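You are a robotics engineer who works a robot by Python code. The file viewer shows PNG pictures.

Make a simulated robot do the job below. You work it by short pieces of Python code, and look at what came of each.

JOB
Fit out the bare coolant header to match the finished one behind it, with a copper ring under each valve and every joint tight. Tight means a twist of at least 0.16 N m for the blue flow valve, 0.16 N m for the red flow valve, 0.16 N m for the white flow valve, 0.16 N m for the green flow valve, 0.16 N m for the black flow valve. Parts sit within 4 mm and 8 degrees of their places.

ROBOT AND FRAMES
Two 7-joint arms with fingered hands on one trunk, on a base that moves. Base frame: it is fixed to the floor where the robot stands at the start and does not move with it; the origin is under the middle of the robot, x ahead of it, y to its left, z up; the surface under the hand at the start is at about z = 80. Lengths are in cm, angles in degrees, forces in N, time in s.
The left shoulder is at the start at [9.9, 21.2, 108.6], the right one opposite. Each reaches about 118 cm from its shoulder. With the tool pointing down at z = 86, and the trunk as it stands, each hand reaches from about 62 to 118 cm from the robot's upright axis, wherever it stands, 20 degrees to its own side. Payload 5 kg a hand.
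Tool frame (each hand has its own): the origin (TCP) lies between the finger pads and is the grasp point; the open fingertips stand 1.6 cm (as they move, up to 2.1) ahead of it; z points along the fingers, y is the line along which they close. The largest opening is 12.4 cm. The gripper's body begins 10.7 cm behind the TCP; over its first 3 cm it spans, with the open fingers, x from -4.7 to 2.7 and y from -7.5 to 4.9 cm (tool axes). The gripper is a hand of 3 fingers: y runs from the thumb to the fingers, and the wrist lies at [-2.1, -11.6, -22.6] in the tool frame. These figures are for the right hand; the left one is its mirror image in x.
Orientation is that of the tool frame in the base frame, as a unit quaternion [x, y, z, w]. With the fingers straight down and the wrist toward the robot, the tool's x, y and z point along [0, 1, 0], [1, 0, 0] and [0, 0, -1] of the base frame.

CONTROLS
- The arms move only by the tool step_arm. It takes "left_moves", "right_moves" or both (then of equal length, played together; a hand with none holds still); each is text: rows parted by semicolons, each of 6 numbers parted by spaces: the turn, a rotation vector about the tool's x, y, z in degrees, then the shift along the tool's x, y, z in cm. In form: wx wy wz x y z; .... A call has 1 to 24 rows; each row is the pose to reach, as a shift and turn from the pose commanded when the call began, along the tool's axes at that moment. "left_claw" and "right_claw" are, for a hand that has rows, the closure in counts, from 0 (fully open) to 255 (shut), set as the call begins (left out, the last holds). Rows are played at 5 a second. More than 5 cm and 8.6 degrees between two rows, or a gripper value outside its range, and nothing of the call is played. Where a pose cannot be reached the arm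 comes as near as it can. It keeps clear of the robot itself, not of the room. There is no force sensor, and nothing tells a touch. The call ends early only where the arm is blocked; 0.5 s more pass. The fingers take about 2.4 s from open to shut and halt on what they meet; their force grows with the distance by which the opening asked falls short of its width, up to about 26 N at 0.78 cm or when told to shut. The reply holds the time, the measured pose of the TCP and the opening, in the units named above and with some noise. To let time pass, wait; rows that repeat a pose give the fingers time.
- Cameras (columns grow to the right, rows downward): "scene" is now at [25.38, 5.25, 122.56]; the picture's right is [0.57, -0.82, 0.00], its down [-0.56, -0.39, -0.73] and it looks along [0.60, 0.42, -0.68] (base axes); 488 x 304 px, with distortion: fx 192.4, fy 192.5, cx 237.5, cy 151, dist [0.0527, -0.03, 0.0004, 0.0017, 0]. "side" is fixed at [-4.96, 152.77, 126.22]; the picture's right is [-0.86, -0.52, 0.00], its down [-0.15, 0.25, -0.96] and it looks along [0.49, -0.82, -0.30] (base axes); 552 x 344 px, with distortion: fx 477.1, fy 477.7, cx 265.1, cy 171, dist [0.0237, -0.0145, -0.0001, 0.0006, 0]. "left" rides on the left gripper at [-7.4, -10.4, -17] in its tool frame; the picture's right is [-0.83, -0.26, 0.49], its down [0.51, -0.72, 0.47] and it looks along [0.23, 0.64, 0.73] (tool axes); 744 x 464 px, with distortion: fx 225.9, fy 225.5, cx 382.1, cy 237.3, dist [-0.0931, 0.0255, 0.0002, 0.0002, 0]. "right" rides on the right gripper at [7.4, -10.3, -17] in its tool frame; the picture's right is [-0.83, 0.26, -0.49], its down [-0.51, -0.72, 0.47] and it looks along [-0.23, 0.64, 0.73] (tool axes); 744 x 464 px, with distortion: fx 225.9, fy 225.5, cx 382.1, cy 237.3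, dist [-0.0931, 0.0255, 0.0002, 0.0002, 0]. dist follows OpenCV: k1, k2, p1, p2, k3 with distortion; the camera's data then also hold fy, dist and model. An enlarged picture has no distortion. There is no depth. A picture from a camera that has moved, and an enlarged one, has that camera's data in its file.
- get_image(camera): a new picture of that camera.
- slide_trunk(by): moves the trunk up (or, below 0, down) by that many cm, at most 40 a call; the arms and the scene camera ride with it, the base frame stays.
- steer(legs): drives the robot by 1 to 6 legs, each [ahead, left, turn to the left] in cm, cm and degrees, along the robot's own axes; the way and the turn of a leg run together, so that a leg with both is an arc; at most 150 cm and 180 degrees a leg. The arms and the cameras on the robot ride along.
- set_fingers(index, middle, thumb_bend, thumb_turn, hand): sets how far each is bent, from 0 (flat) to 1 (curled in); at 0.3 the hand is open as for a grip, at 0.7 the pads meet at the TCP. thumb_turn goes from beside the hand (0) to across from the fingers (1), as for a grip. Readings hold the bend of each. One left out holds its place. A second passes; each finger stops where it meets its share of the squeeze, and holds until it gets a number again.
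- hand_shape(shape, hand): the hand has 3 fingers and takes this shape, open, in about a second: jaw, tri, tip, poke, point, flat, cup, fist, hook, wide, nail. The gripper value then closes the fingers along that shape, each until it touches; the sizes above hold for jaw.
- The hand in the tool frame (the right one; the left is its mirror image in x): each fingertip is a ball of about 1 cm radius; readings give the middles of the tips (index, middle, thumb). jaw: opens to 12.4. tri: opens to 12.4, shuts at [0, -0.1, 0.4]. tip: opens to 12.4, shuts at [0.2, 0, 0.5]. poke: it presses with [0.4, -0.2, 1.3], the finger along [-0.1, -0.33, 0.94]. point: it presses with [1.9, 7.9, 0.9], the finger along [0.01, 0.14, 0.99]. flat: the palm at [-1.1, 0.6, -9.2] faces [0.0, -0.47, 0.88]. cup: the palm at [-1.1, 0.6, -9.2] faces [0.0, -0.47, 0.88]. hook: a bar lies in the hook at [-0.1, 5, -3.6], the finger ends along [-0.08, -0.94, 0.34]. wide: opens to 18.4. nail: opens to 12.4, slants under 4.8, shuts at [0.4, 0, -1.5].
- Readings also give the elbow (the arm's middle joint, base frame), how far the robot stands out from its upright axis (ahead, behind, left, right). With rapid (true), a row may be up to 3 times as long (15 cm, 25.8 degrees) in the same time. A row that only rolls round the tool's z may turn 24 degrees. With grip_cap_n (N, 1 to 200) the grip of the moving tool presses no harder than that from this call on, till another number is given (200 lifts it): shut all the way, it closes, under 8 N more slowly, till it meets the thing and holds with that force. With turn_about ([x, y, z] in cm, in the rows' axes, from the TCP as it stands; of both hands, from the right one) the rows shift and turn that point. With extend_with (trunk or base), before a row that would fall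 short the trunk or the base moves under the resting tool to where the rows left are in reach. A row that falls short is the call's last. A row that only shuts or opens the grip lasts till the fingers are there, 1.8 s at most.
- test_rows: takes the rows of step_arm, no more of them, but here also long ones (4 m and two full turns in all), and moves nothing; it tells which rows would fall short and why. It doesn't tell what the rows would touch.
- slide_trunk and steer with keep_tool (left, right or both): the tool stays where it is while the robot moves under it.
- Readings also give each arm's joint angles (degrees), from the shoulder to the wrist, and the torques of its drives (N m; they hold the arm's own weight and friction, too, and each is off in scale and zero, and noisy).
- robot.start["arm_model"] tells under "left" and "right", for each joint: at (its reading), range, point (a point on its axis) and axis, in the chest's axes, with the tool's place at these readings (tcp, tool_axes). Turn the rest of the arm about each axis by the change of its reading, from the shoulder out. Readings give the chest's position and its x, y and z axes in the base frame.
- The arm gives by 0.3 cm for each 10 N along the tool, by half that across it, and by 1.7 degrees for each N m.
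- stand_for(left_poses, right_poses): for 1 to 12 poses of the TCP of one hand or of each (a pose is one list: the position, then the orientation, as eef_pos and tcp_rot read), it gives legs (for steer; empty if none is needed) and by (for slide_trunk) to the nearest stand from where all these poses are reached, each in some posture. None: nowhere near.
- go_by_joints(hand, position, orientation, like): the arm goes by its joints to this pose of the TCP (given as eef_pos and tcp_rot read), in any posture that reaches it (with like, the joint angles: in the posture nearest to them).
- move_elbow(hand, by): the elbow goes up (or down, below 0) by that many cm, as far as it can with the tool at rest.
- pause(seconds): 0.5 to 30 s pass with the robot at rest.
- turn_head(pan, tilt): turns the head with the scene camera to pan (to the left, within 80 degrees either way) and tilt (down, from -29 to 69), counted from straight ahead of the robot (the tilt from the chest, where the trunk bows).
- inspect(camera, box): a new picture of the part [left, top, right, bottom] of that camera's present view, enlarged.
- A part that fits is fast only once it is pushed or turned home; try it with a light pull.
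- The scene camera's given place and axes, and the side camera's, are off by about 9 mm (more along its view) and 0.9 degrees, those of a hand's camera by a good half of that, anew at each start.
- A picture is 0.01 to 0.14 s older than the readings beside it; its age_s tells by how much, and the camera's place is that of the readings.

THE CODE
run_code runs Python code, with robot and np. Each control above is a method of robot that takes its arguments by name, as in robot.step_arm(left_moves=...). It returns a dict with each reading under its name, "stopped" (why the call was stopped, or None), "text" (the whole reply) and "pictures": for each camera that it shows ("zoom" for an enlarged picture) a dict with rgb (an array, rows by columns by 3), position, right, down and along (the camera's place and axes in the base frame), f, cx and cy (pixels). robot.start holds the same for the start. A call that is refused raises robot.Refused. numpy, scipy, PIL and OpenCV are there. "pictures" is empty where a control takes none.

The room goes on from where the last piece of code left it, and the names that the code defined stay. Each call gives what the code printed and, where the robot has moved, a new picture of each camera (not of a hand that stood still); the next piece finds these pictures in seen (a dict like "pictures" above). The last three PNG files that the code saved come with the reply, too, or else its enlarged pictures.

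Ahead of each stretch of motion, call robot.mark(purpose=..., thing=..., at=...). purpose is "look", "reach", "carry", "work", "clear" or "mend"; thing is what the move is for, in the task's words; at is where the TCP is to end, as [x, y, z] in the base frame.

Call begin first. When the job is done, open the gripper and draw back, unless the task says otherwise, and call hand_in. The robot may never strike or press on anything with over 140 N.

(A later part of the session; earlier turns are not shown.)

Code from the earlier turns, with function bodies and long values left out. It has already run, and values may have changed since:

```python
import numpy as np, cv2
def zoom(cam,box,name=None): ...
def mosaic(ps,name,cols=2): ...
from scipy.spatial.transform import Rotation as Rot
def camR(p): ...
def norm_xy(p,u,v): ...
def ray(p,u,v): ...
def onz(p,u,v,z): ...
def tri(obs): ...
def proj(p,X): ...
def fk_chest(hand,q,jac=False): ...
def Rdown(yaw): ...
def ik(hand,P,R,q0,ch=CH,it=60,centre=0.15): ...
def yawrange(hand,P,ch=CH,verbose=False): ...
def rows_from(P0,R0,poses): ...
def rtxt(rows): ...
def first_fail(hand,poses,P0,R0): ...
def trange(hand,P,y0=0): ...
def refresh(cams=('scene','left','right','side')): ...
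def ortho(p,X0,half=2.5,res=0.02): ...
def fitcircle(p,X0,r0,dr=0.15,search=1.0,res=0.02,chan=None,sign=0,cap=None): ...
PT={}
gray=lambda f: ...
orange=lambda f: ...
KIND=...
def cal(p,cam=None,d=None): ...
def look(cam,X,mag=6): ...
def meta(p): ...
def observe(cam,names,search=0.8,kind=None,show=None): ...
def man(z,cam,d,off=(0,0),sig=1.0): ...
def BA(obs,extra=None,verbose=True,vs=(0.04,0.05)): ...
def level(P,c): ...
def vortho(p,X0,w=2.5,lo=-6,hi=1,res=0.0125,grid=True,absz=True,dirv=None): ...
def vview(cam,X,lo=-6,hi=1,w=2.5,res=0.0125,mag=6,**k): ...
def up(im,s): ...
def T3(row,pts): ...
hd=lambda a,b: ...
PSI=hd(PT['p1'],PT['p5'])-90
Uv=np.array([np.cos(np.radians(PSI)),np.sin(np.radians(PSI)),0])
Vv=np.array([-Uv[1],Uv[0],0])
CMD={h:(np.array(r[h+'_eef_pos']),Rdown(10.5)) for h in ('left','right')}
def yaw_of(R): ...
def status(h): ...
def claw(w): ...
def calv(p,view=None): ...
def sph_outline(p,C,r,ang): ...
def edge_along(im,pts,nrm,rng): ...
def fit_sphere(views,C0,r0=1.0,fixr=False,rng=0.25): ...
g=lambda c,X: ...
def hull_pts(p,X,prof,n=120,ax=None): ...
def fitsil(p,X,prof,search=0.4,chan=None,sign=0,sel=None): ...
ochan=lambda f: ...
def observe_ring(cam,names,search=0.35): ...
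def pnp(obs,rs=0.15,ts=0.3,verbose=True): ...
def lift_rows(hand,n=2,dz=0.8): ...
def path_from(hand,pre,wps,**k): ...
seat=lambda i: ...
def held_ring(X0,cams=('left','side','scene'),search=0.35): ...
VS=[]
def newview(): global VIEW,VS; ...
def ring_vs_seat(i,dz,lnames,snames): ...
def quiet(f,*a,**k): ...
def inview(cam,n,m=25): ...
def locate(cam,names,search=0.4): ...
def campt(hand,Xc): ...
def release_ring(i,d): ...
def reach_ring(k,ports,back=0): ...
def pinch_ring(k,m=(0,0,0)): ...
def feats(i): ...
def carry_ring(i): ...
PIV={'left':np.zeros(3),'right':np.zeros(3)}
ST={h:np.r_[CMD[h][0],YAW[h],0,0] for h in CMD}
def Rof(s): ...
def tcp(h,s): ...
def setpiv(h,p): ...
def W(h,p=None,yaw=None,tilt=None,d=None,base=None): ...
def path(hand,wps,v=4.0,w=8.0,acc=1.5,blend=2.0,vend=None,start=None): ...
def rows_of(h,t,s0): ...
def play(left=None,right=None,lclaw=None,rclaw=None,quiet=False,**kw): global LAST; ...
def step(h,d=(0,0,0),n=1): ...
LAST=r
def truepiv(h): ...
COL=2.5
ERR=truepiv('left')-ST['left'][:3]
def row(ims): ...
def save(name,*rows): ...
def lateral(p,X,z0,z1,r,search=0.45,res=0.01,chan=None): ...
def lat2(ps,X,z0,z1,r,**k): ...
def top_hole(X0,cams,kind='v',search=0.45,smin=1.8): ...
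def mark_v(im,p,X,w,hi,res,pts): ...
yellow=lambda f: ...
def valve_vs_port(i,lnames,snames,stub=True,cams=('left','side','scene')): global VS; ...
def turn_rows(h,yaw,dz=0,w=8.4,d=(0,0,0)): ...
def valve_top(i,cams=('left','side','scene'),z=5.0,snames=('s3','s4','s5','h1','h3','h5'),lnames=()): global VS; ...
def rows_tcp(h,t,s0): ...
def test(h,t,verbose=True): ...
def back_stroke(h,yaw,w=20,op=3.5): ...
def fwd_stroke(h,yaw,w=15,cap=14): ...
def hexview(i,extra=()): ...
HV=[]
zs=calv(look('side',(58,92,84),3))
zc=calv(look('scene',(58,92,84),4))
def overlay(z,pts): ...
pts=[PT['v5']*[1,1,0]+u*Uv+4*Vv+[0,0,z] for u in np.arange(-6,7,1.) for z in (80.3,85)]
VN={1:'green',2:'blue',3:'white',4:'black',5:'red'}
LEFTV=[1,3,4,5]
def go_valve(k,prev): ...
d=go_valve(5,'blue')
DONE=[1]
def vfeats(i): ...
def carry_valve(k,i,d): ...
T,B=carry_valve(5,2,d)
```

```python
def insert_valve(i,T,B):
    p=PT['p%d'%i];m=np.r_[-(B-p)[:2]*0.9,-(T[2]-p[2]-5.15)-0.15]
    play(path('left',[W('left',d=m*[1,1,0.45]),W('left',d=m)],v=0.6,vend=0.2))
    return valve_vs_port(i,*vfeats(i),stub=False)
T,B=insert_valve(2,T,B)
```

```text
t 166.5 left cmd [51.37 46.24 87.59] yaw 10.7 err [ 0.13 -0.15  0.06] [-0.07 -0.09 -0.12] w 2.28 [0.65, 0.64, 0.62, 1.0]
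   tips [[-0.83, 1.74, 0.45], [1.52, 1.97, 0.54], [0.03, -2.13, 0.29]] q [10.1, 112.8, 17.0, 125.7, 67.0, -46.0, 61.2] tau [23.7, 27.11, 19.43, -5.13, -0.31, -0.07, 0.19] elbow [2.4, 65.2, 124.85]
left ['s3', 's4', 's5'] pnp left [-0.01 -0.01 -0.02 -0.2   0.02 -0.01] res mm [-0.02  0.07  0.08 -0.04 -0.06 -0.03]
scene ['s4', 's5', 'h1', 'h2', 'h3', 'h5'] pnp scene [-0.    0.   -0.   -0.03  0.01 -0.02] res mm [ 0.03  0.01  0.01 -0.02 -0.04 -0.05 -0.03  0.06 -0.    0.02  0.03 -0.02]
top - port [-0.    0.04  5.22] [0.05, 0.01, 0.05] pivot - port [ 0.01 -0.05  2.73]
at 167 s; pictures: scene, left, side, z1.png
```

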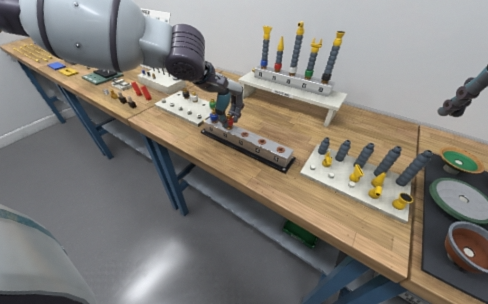

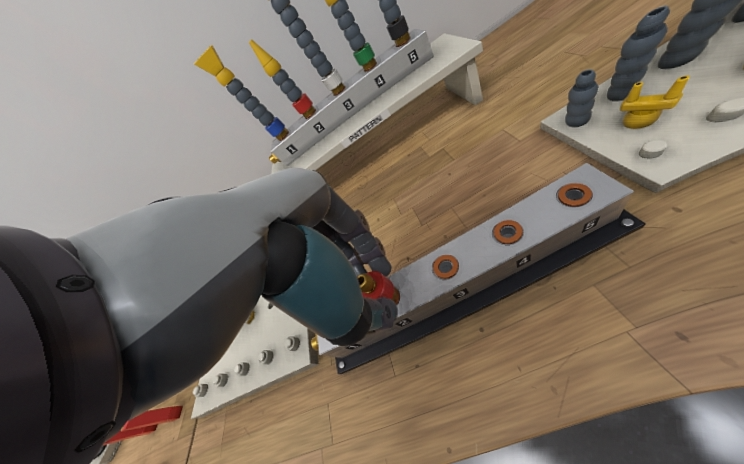

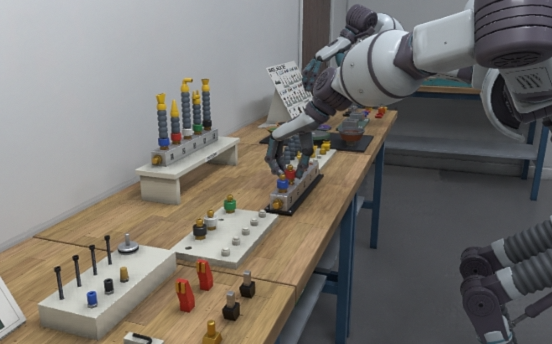

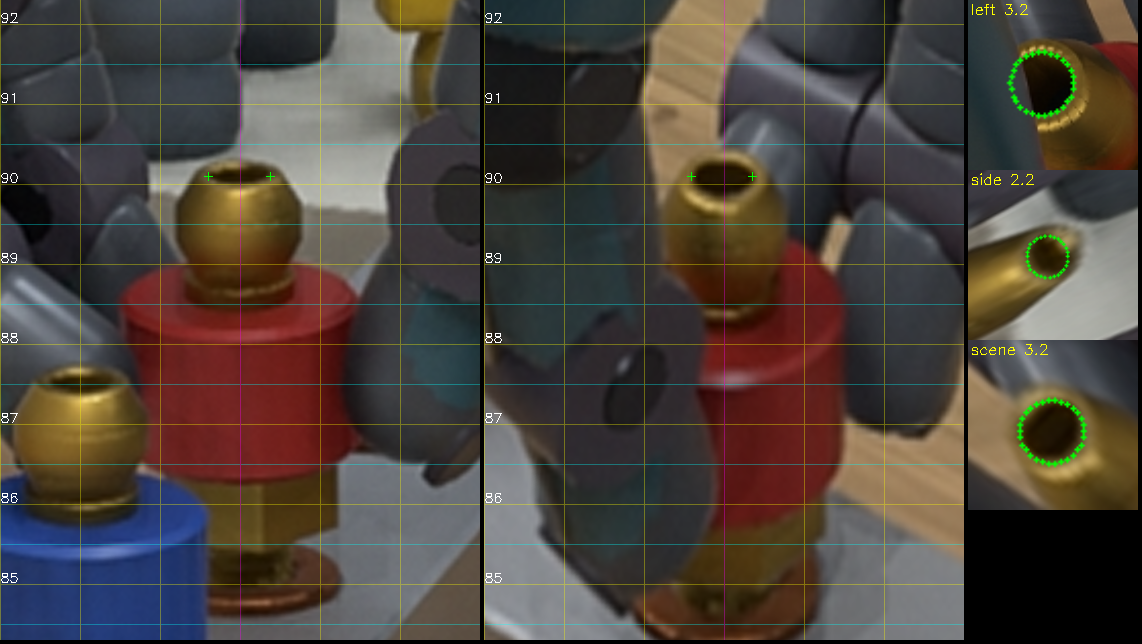

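```python
X=np.r_[PT['p2'][:2],88]
save('z1.png',[vortho(calv(look('side',X+[0,0,1],5)),X,7,-3,6,0.0125,dirv=-Uv)])
setpiv('left',[0.36,0.05,0.45])
for y in (-165,-170,-175,-180): print(y,test('left',turn_rows('left',y,w=15)))
for y in (110,120,130,140): print(y,test('left',turn_rows('left',y,w=15)))
```

```text
-165 True
-170 True
-175 True
-180 True
110 True
120 True
130 True
140 True
at 167 s; pictures: scene, side, z1.png
```

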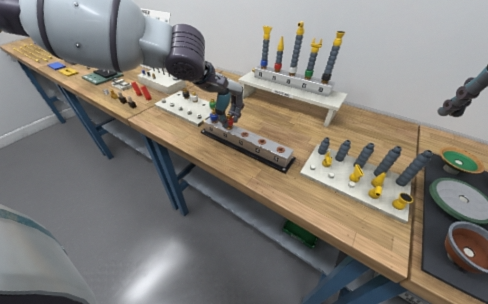

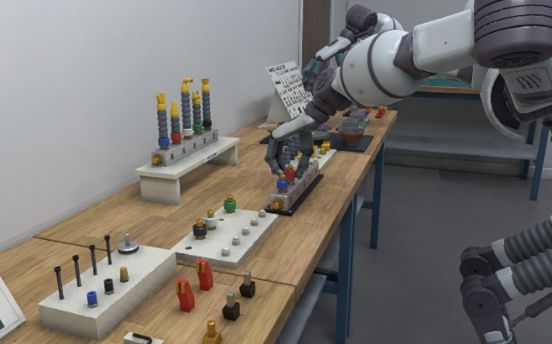

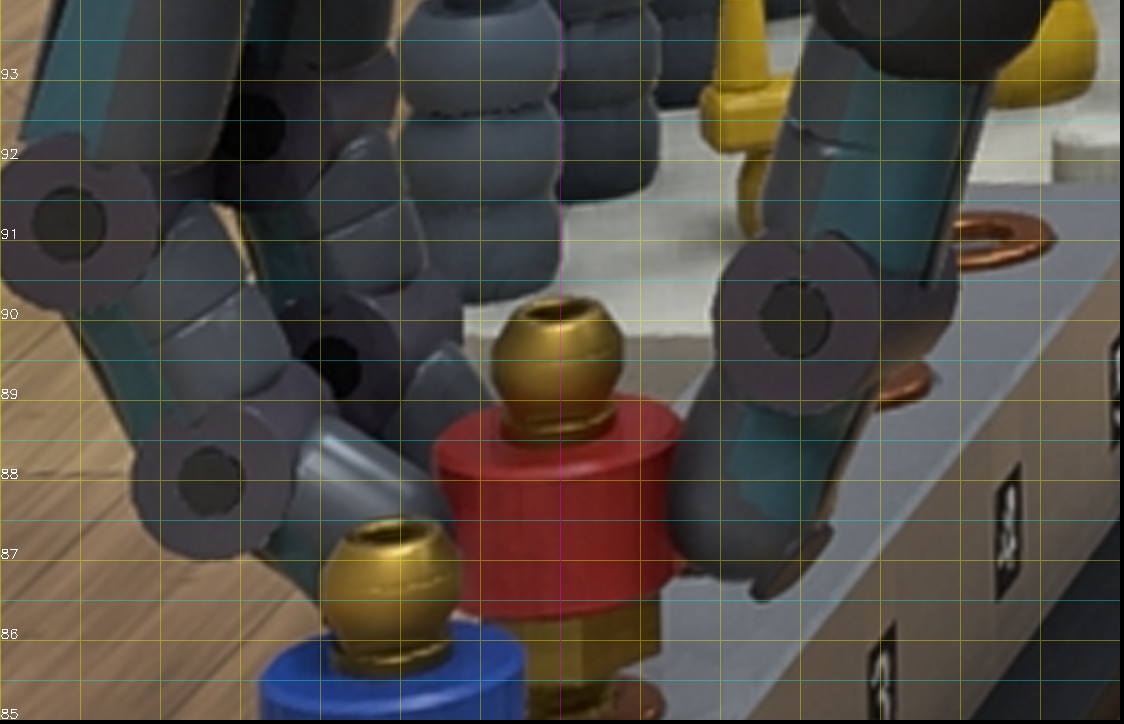

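```python
def first_stroke(k,yaw,dz=-0.12):
    robot.mark(purpose='work',thing=VN[k]+' flow valve',at=list(CMD['left'][0]))
    a=W('left',d=[0,0,dz],yaw=ST['left'][3]-6)
    play([a]+path('left',[W('left',yaw=yaw,base=a)],w=15,acc=3.0,vend=2.0,start=a))
def lifted_back(yaw,dz=0.0,lift=1.7,w=21,op=3.5):
    s=W('left');y0=s[3]
    a=[W('left',d=[0,0,lift*0.4],yaw=y0+4),W('left',d=[0,0,lift],yaw=y0+12)]
    e=[W('left',d=[0,0,lift*0.4+dz],yaw=yaw-3),W('left',d=[0,0,dz],yaw=yaw)]
    mid=path('left',[W('left',d=[0,0,lift],yaw=yaw-11)],w=w,acc=3.5,start=a[-1])
    return [s]+a+mid+e
first_stroke(5,-172)
valve_top(2,z=5.1,snames=('s4','s5','h1','h3','h5'))
```

```text
t 170.1 left cmd [51.35 46.96 87.47] yaw -172.0 err [ 0.09 -0.24  0.23] [-0.4  -0.11 -0.13] w 2.19 [0.65, 0.64, 0.63, 1.0]
   tips [[-0.83, 1.74, 0.45], [1.58, 1.82, 0.4], [-0.1, -2.2, 0.27]] q [-24.1, 131.4, 47.7, 91.4, 127.8, -103.8, -151.3] tau [36.13, 12.7, 17.47, -6.43, 0.48, -2.31, 0.36] elbow [22.83, 58.84, 123.29]
side top - port [-0.03 -0.01  5.08] s 2.2
scene top - port [-0.01  0.01  5.06] s 3.3
at 170 s; pictures: scene, left, side, z1.png
```

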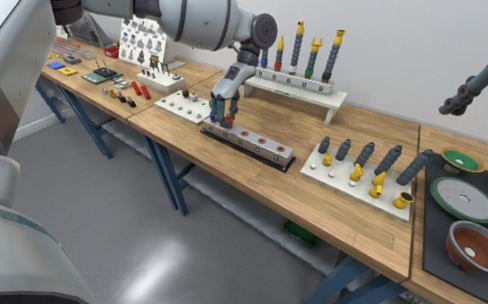

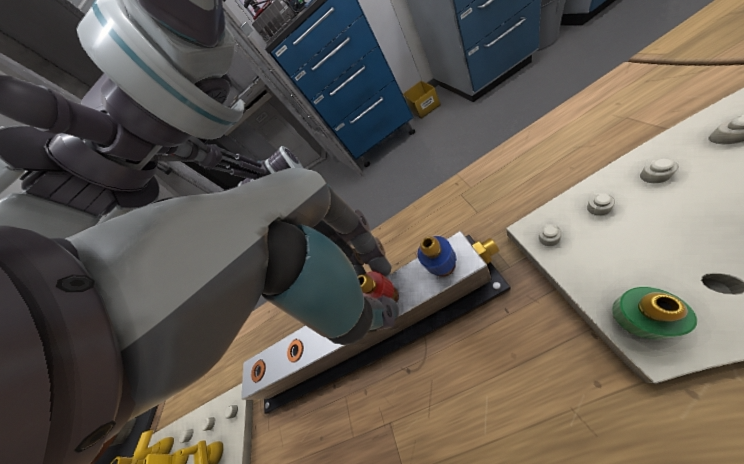

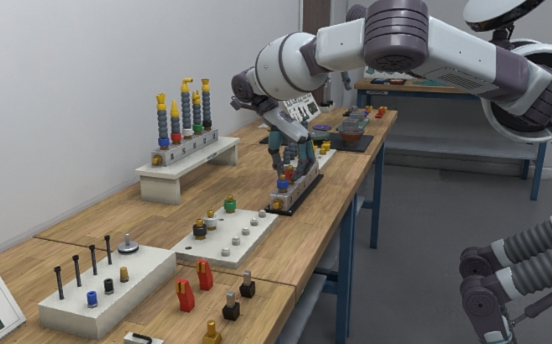

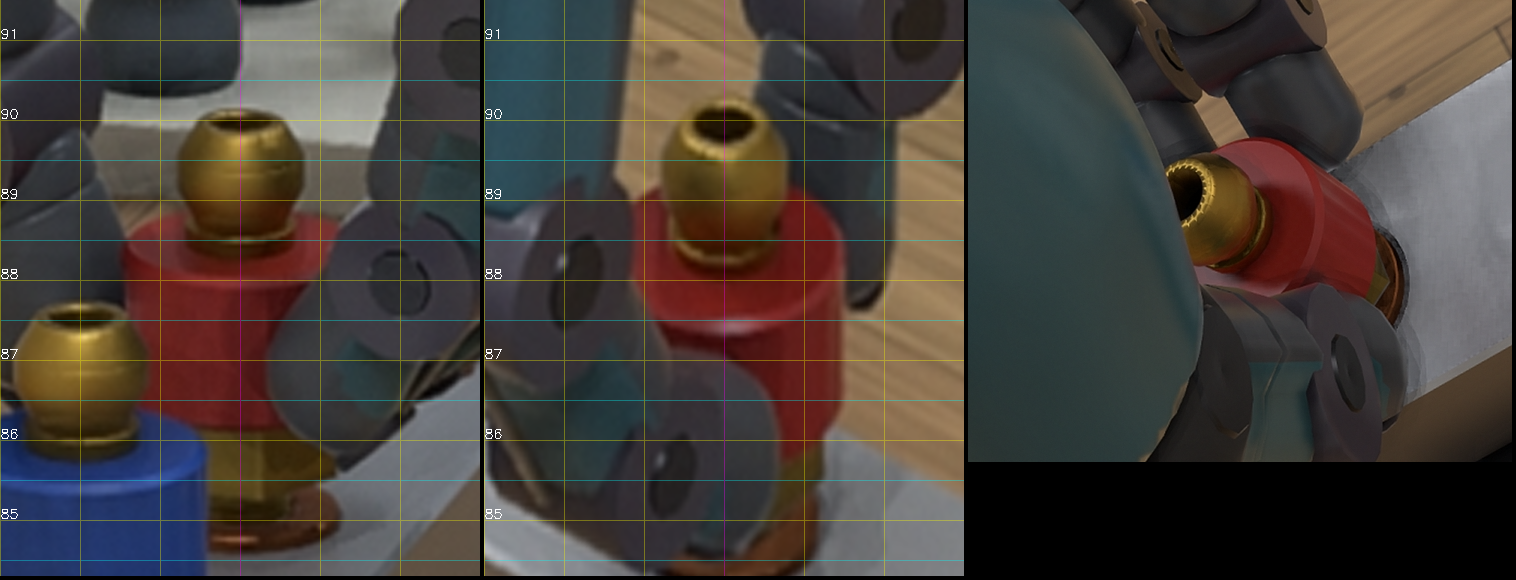

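```python
def cycle(i,hi,lo,dz=0,cap=14,w=17,z=None,look_=True):
    tr=lifted_back(hi,dz)
    if not test('left',tr): return False
    play(tr,lclaw=claw(3.5),quiet=True);s=LAST
    print('back',s['left_joint angles'],np.array(s['left_eef_pos'])-CMD['left'][0],s['left_elbow'])
    tr=turn_rows('left',lo,w=w)
    if not test('left',tr): return False
    play(step('left')+tr,lclaw=255,grip_cap_n=cap)
    if look_: valve_top(i,z=z,snames=['s%d'%j for j in range(i+2,6)]+['h1','h3','h5'])
    return True
cycle(2,135,-172,dz=0.07,z=4.96)
```

```text
back [-13.8, 138.3, 35.5, 105.0, 107.0, -97.1, 168.8] [-0.   -0.07 -0.02] [23.18, 55.43, 130.07]
t 181.3 left cmd [51.35 46.96 87.54] yaw -172.0 err [-0.04 -0.05 -0.04] [-0.09  0.08 -0.3 ] w 1.83 [0.66, 0.64, 0.62, 1.0]
   tips [[-0.82, 1.59, 0.46], [1.58, 1.93, 0.47], [-0.05, -2.36, 0.34]] q [-26.2, 130.7, 49.9, 91.2, 126.5, -104.7, -150.5] tau [38.76, 13.64, 20.17, -6.95, 1.2, -1.46, 0.07] elbow [22.48, 59.38, 122.54]
side top - port [-0.02 -0.01  4.96] s 2.2
scene top - port [-0.    0.    4.94] s 3.2
at 181 s; pictures: scene, left, side, z1.png
```

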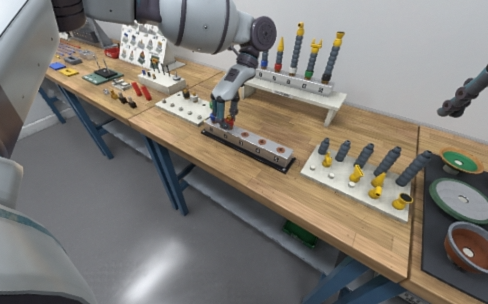

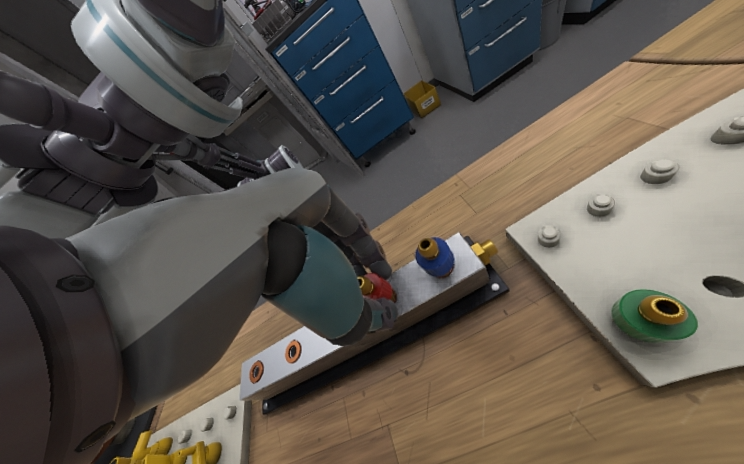

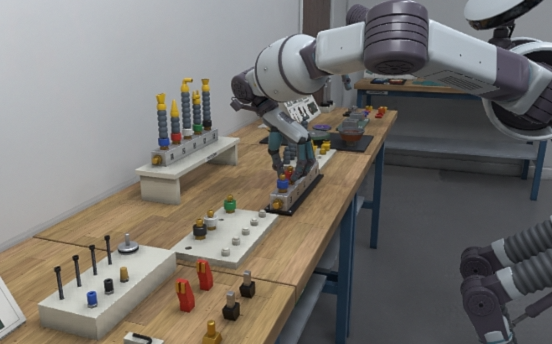

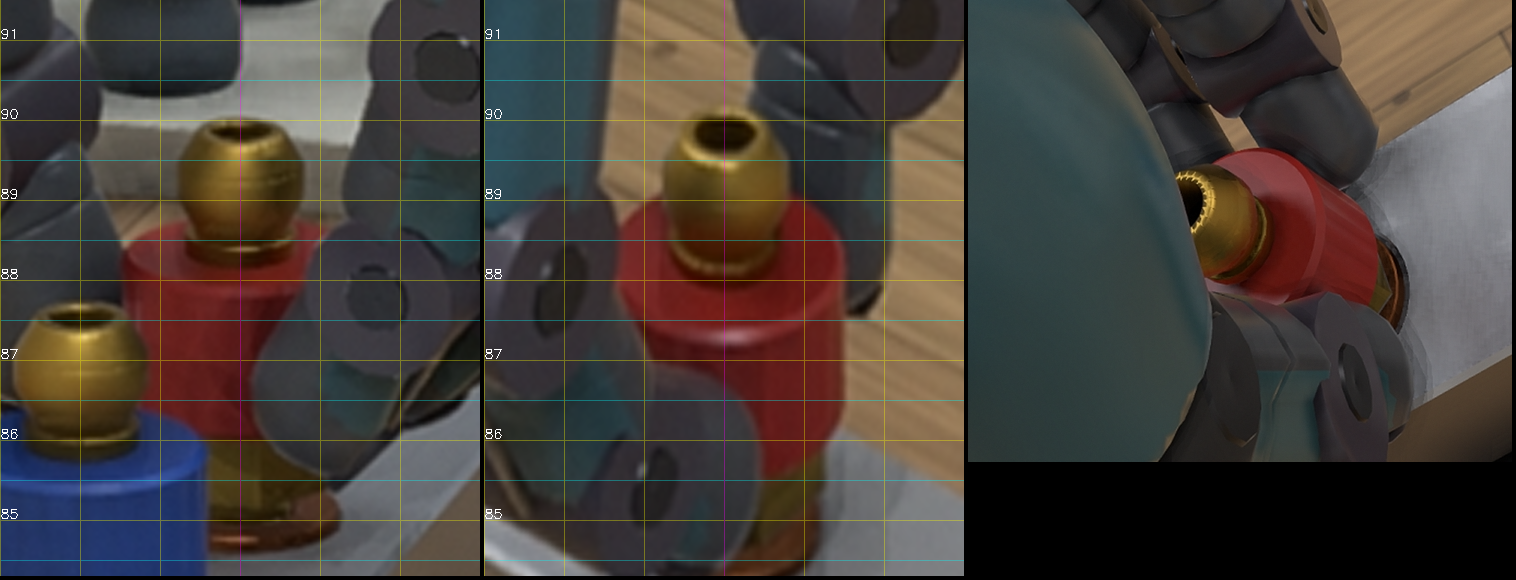

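```python
for z in (4.84,4.73,4.62):
    if not cycle(2,132,-172,z=z): break
```

```text
back [-15.4, 136.9, 38.1, 105.7, 104.1, -98.7, 167.4] [ 0.05 -0.17  0.09] [22.92, 55.91, 129.27]
t 192.2 left cmd [51.35 46.96 87.54] yaw -172.0 err [-0.12 -0.18 -0.02] [-0.25  0.06  0.19] w 2.04 [0.66, 0.64, 0.62, 1.0]
   tips [[-0.79, 1.73, 0.57], [1.61, 1.78, 0.55], [0.06, -2.33, 0.29]] q [-24.6, 131.3, 48.2, 91.3, 127.7, -104.2, -150.8] tau [40.38, 14.08, 20.84, -6.88, 1.26, -1.45, -0.02] elbow [22.67, 58.93, 123.02]
side top - port [-0.03 -0.01  4.86] s 2.3
scene top - port [-0.01  0.01  4.84] s 3.2
back [-13.8, 137.8, 36.3, 106.1, 104.9, -97.4, 167.1] [ 0.14 -0.11  0.09] [23.01, 55.58, 130.18]
t 203.7 left cmd [51.35 46.96 87.54] yaw -172.0 err [-0.08 -0.06 -0.06] [ 0.    0.   -0.13] w 1.97 [0.65, 0.64, 0.62, 1.0]
   tips [[-0.84, 1.71, 0.47], [1.63, 1.87, 0.5], [-0.01, -2.34, 0.3]] q [-26.2, 130.8, 49.8, 91.4, 126.5, -104.4, -150.1] tau [38.69, 13.2, 19.02, -6.11, 0.68, -1.92, 0.24] elbow [22.56, 59.28, 122.72]
side top - port [-0.02 -0.01  4.76] s 2.4
scene top - port [-0.01  0.01  4.73] s 3.2
back [-16.5, 136.3, 39.2, 105.5, 103.6, -99.1, 167.5] [-0.04 -0.08  0.06] [23.19, 56.0, 128.92]
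t 214.6 left cmd [51.35 46.96 87.54] yaw -172.0 err [-0.02 -0.06  0.01] [-0.24 -0.1  -0.13] w 1.94 [0.65, 0.63, 0.63, 1.0]
   tips [[-0.75, 1.8, 0.4], [1.49, 1.99, 0.56], [0.05, -2.27, 0.32]] q [-26.2, 130.5, 50.5, 91.3, 126.5, -105.0, -150.2] tau [39.38, 14.58, 20.04, -5.97, 1.54, -1.94, 0.11] elbow [22.65, 59.49, 122.33]
side top - port [-0.02 -0.01  4.64] s 2.4
scene top - port [-0.01  0.01  4.6 ] s 3.2
at 215 s; pictures: scene, side, z1.png
```

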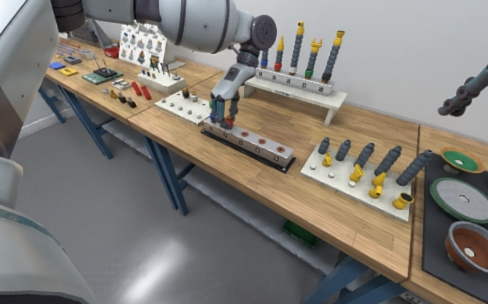

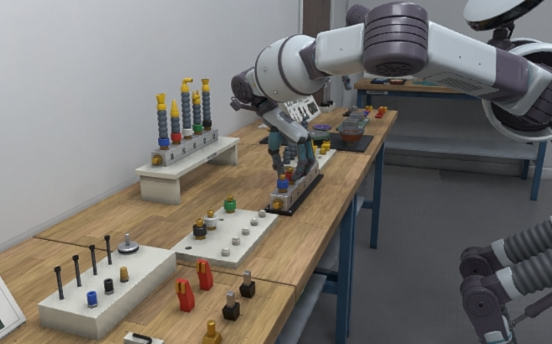

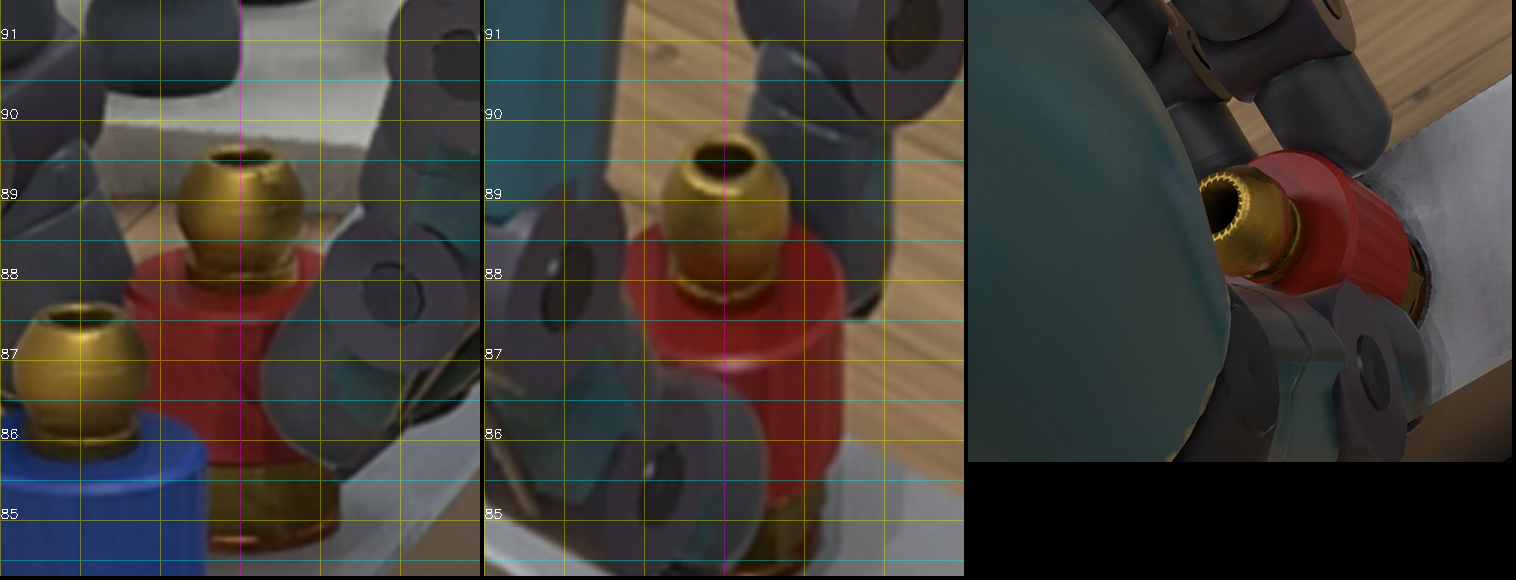

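```python
def twist():
    r=LAST;R=Rot.from_quat(r['left_tcp_rot']).as_matrix()
    lag=np.degrees(Rot.from_matrix(R@CMD['left'][1].T).as_rotvec())[2]
    print('yaw %.0f lag %.2f deg, thumb x %.2f, tau7 %.2f'%(ST['left'][3],lag,r['left_fingertips'][2][0],r['left_joint torques'][6]));return lag
def final_stroke(i,hi,lo,dz=-0.1):
    global HV
    tr=lifted_back(hi,dz)
    if not test('left',tr): return False
    play(tr,lclaw=claw(3.5),quiet=True)
    newview();HV=[hexview(i)]
    play(step('left')+path('left',[W('left',yaw=lo)],w=14,acc=2.0,vend=0.7),lclaw=255,grip_cap_n=26)
    twist();valve_top(i,z=4.6,snames=['s%d'%j for j in range(i+2,6)]+['h1','h3','h5']);HV.append(hexview(i));save('z1.png',*HV)
final_stroke(2,55,-50)
```

```text
t 222.6 left cmd [51.04 46.41 87.44] yaw -50.0 err [-0.11 -0.39 -0.03] [-0.39 -0.26  0.24] w 1.81 [0.66, 0.65, 0.63, 1.0]
   tips [[-0.93, 1.48, 0.55], [1.62, 1.89, 0.36], [-0.45, -1.96, 0.31]] q [-9.6, 105.1, 38.9, 109.7, 122.1, -48.8, -42.5] tau [26.1, 24.11, 21.97, -6.8, 0.21, 0.0, -0.19] elbow [2.79, 66.84, 117.56]
yaw -50 lag 0.24 deg, thumb x -0.45, tau7 -0.19
side top - port [-0.01 -0.01  4.6 ] s 2.2
scene top - port [ 0.  -0.   4.6] s 3.4
at 223 s; pictures: scene, left, side, z1.png
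```

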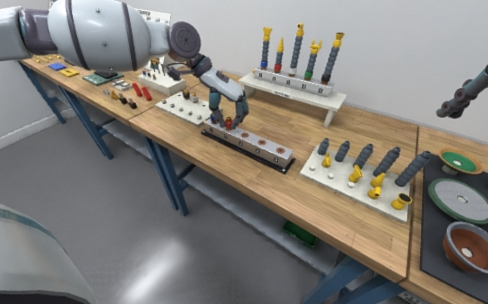

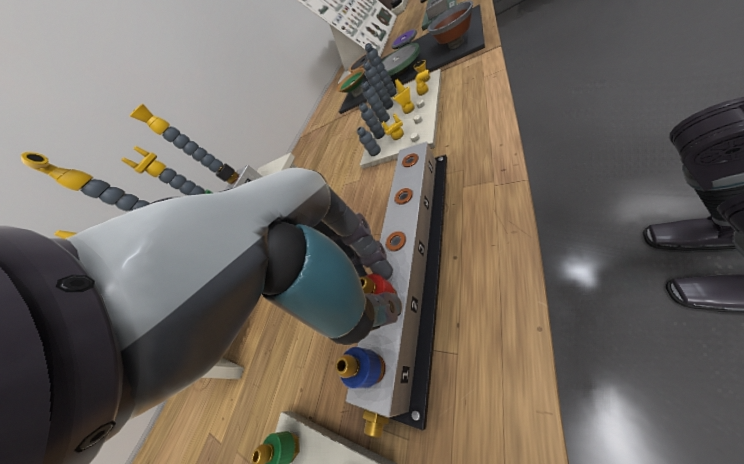

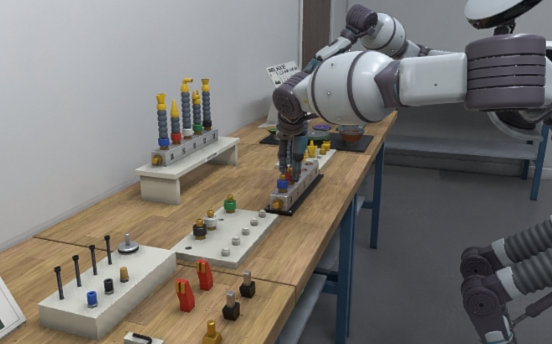

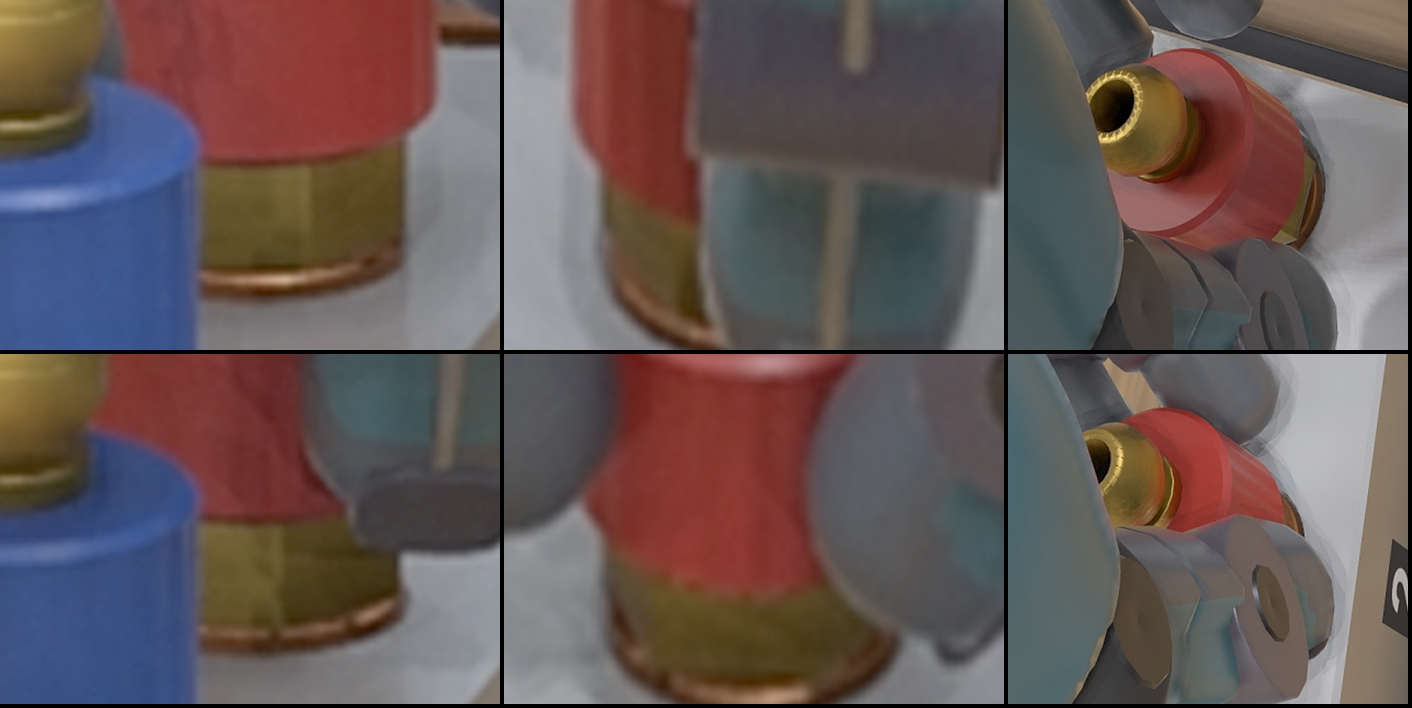

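```python
def more(i,dy):
    play(turn_rows('left',ST['left'][3]-dy,w=5));twist()
    valve_top(i,z=4.6,snames=['s%d'%j for j in range(i+2,6)]+['h1','h3','h5']);HV.append(hexview(i));save('z1.png',*HV[-2:])
more(2,12)
```

```text
t 224.0 left cmd [51.01 46.47 87.44] yaw -62.0 err [-0.29 -0.58  0.03] [-0.42  0.25  0.35] w 1.84 [0.7, 0.63, 0.63, 1.0]
   tips [[-0.81, 1.18, 0.38], [1.59, 1.99, 0.47], [-0.4, -1.77, 0.26]] q [-13.4, 107.4, 41.8, 105.9, 130.2, -54.9, -57.6] tau [31.22, 22.56, 24.94, -12.05, -0.72, 1.84, -0.73] elbow [4.66, 66.71, 117.83]
yaw -62 lag 0.35 deg, thumb x -0.40, tau7 -0.73
side top - port [0.11 0.06 4.58] s 1.4
scene top - port [-0.    0.    4.61] s 3.3
at 224 s; pictures: scene, left, side, z1.png
```

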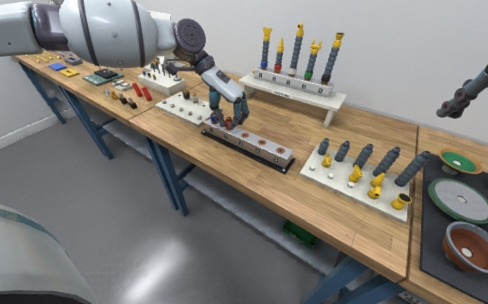

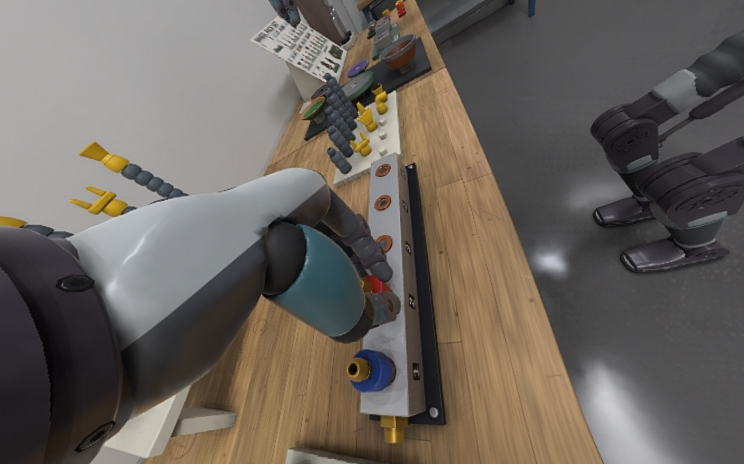

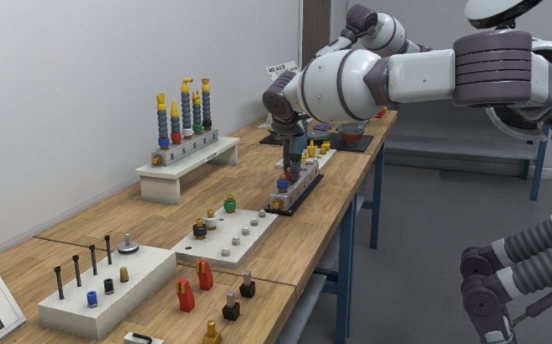

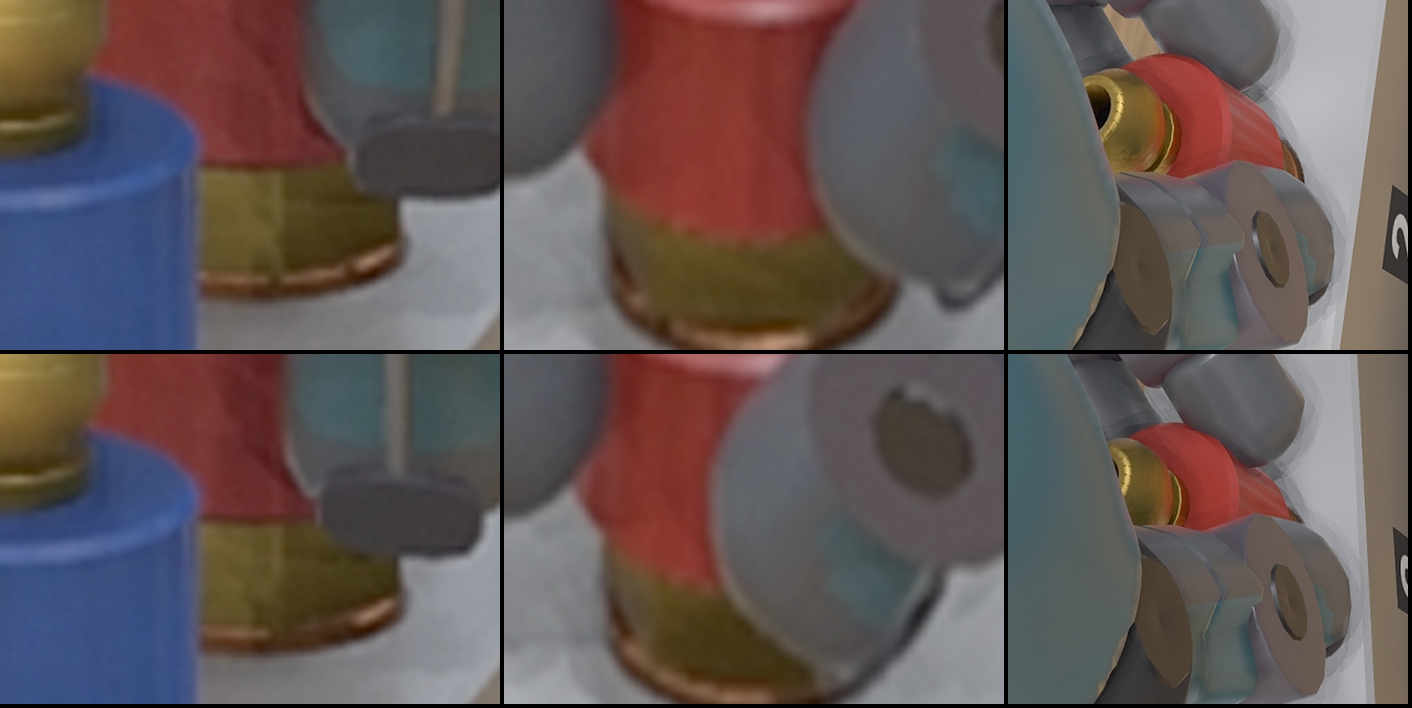

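```python
def wrench(r1,r0,h='left'):
    q=r1[h+'_joint angles'];P,R,J,pts=fk_chest(h,q,True);C=np.array(r1['chest axes']).T
    Pv=P+R@PIV[h];a=J[3:].T
    Jv=np.array([np.r_[np.cross(a[i],(Pv-pts[i])/100),a[i]] for i in range(7)])
    dt=np.array(r1[h+'_joint torques'])-np.array(r0[h+'_joint torques']);sg=np.array([1.5,1.5,1.5,1.0,0.3,0.3,0.1])
    w=np.linalg.lstsq(Jv/sg[:,None],dt/sg,rcond=None)[0]
    R1=Rot.from_quat(r1[h+'_tcp_rot']).as_matrix();R0=Rot.from_quat(r0[h+'_tcp_rot']).as_matrix()
    print('by torques: F',C@w[:3],'M',C@w[3:],'| spring-back',np.array(r1[h+'_eef_pos'])-r0[h+'_eef_pos'],np.degrees(Rot.from_matrix(R1@R0.T).as_rotvec()))
def let_go(name):
    r1=dict(LAST);robot.mark(purpose='clear',thing=name+' flow valve',at=list(CMD['left'][0]+[0,0,5]))
    play(step('left'),lclaw=claw(3.9));wrench(r1,LAST)
let_go('red')
PT['w2']=PT['p2']+[-0.01,0,4.60];DONE.append(2)
newview();HV.append(hexview(2));save('z1.png',*HV[-2:])
```

```text
t 225.5 left cmd [51.01 46.47 87.44] yaw -62.0 err [ 0.02 -0.12  0.07] [0.   0.   0.02] w 3.91 [0.57, 0.57, 0.57, 1.0]
   tips [[-0.76, 3.04, 0.49], [1.44, 3.0, 0.48], [-0.11, -3.08, 0.41]] q [-13.5, 107.6, 42.0, 105.4, 130.2, -55.1, -58.2] tau [27.74, 22.8, 21.79, -5.02, 1.36, -0.23, 0.17] elbow [4.9, 66.43, 118.53]
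by torques: F [10.15  9.79  2.53] M [-0.22  0.24 -0.56] | spring-back [-0.31 -0.46 -0.04] [-0.42  0.25  0.33]
at 225 s; pictures: scene, left, side, z1.png
```

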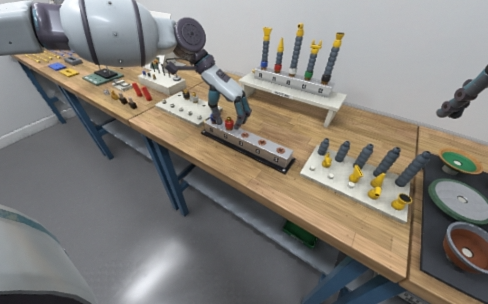

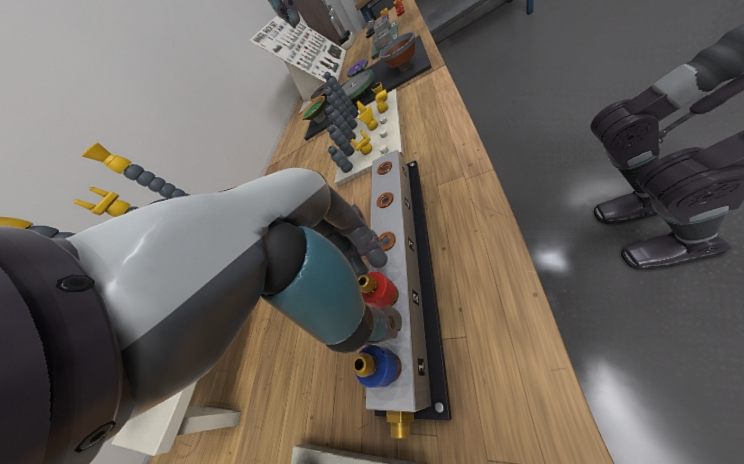

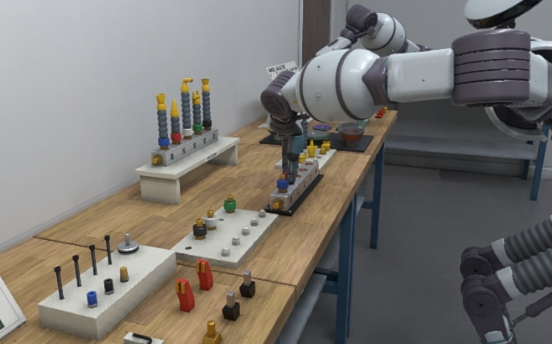

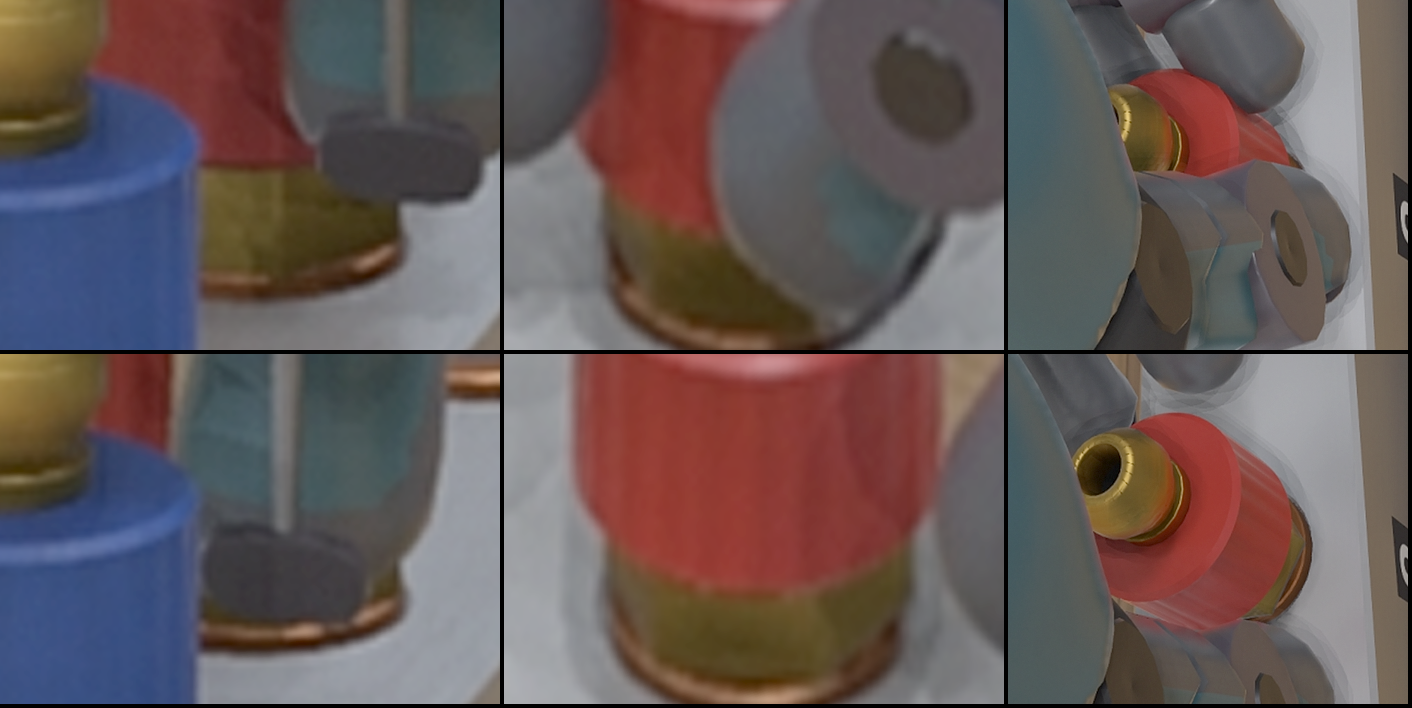

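```python
def go_valve(k):
    a=W('left',d=[0,0,91.8-ST['left'][2]])
    t=PT['v%d'%k]-[0,0,COL]-ERR
    tr=path('left',[a,W('left',p=np.r_[t[:2],91.8],yaw=PSI),W('left',p=t+[0,0,3.6],yaw=PSI)],vend=1.0,blend=1.5)
    if not test('left',tr): return
    robot.mark(purpose='reach',thing=VN[k]+' flow valve',at=list(t))
    play(tr,lclaw=claw(4.3),quiet=True)
    setpiv('left',[0.33,0.1,0.45])
    names=['v%d'%j for j in LEFTV]+['w%d'%j for j in DONE]
    newview();locate('left',names)
    d=truepiv('left')-(PT['v%d'%k]-[0,0,COL]);print('hover',d)
    if np.abs(d[:2]).max()>0.6: return
    play(path('left',[W('left',d=-d*[1,1,0.3]),W('left',d=-d)],v=1.3,acc=0.9),quiet=True)
    newview();locate('left',names)
    d=truepiv('left')-(PT['v%d'%k]-[0,0,COL]);print('down',d)
    save('z1.png',VS)
    return d
d=go_valve(3)
if d is not None and np.abs(d).max()<0.3: T,B=carry_valve(3,3,d)
```

```text
left ['v1', 'v3'] pnp left [-0.   -0.   -0.02 -0.03 -0.06 -0.03] res mm [-0.02 -0.05  0.02  0.04]
hover [ 0.04 -0.11  3.69]
left ['v1', 'v3'] pnp left [0.   0.   0.   0.06 0.   0.1 ] res mm [-0.    0.01  0.   -0.01]
down [-0.01  0.14 -0.13]
t 231.5 left cmd [56.43 74.2  83.81] yaw 10.7 err [ 0.07 -0.06 -0.19] [0.15 0.18 0.04] w 2.23 [0.64, 0.64, 0.62, 1.0]
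   tips [[-0.86, 1.91, 0.59], [1.56, 2.01, 0.43], [0.01, -2.24, 0.27]] q [-7.3, 104.8, 29.2, 88.5, 95.4, -38.8, 9.5] tau [27.39, 30.17, 22.27, -5.48, 0.26, 0.53, 0.2] elbow [2.24, 67.16, 116.74]
t 235.2 left cmd [52.62 39.98 89.61] yaw 10.7 err [ 0.19 -0.05  0.09] [0.15 0.18 0.04] w 1.94 [0.64, 0.64, 0.63, 1.0]
   tips [[-0.88, 1.75, 0.45], [1.5, 1.86, 0.48], [0.08, -2.16, 0.44]] q [-0.9, 114.8, 32.9, 128.4, 66.1, -53.6, 67.8] tau [26.48, 21.9, 20.2, -5.2, -0.53, -0.06, 0.16] elbow [6.36, 64.42, 124.91]
left ['s4', 's5', 'h1', 'h2', 'h3', 'w1'] pnp left [-0.01 -0.01 -0.08 -0.08 -0.04  0.07] res mm [ 0.    0.1   0.02  0.01 -0.   -0.08 -0.02 -0.06 -0.02  0.04  0.02 -0.01]
scene ['s5', 'h1', 'h2', 'h3', 'h5', 'w1'] pnp scene [-0.01  0.   -0.02 -0.05 -0.   -0.01] res mm [ 0.04 -0.04 -0.03 -0.06 -0.02  0.04 -0.03  0.03  0.04 -0.01 -0.    0.03]
stub - port [0.01 0.19 1.96] tilt deg [ 0.54 -1.08]
top - port [0.05 0.09 7.26] [0.03, 0.03, 0.0] pivot - port [0.13 0.05 4.63]
at 235 s; pictures: scene, left, side, z1.png
```

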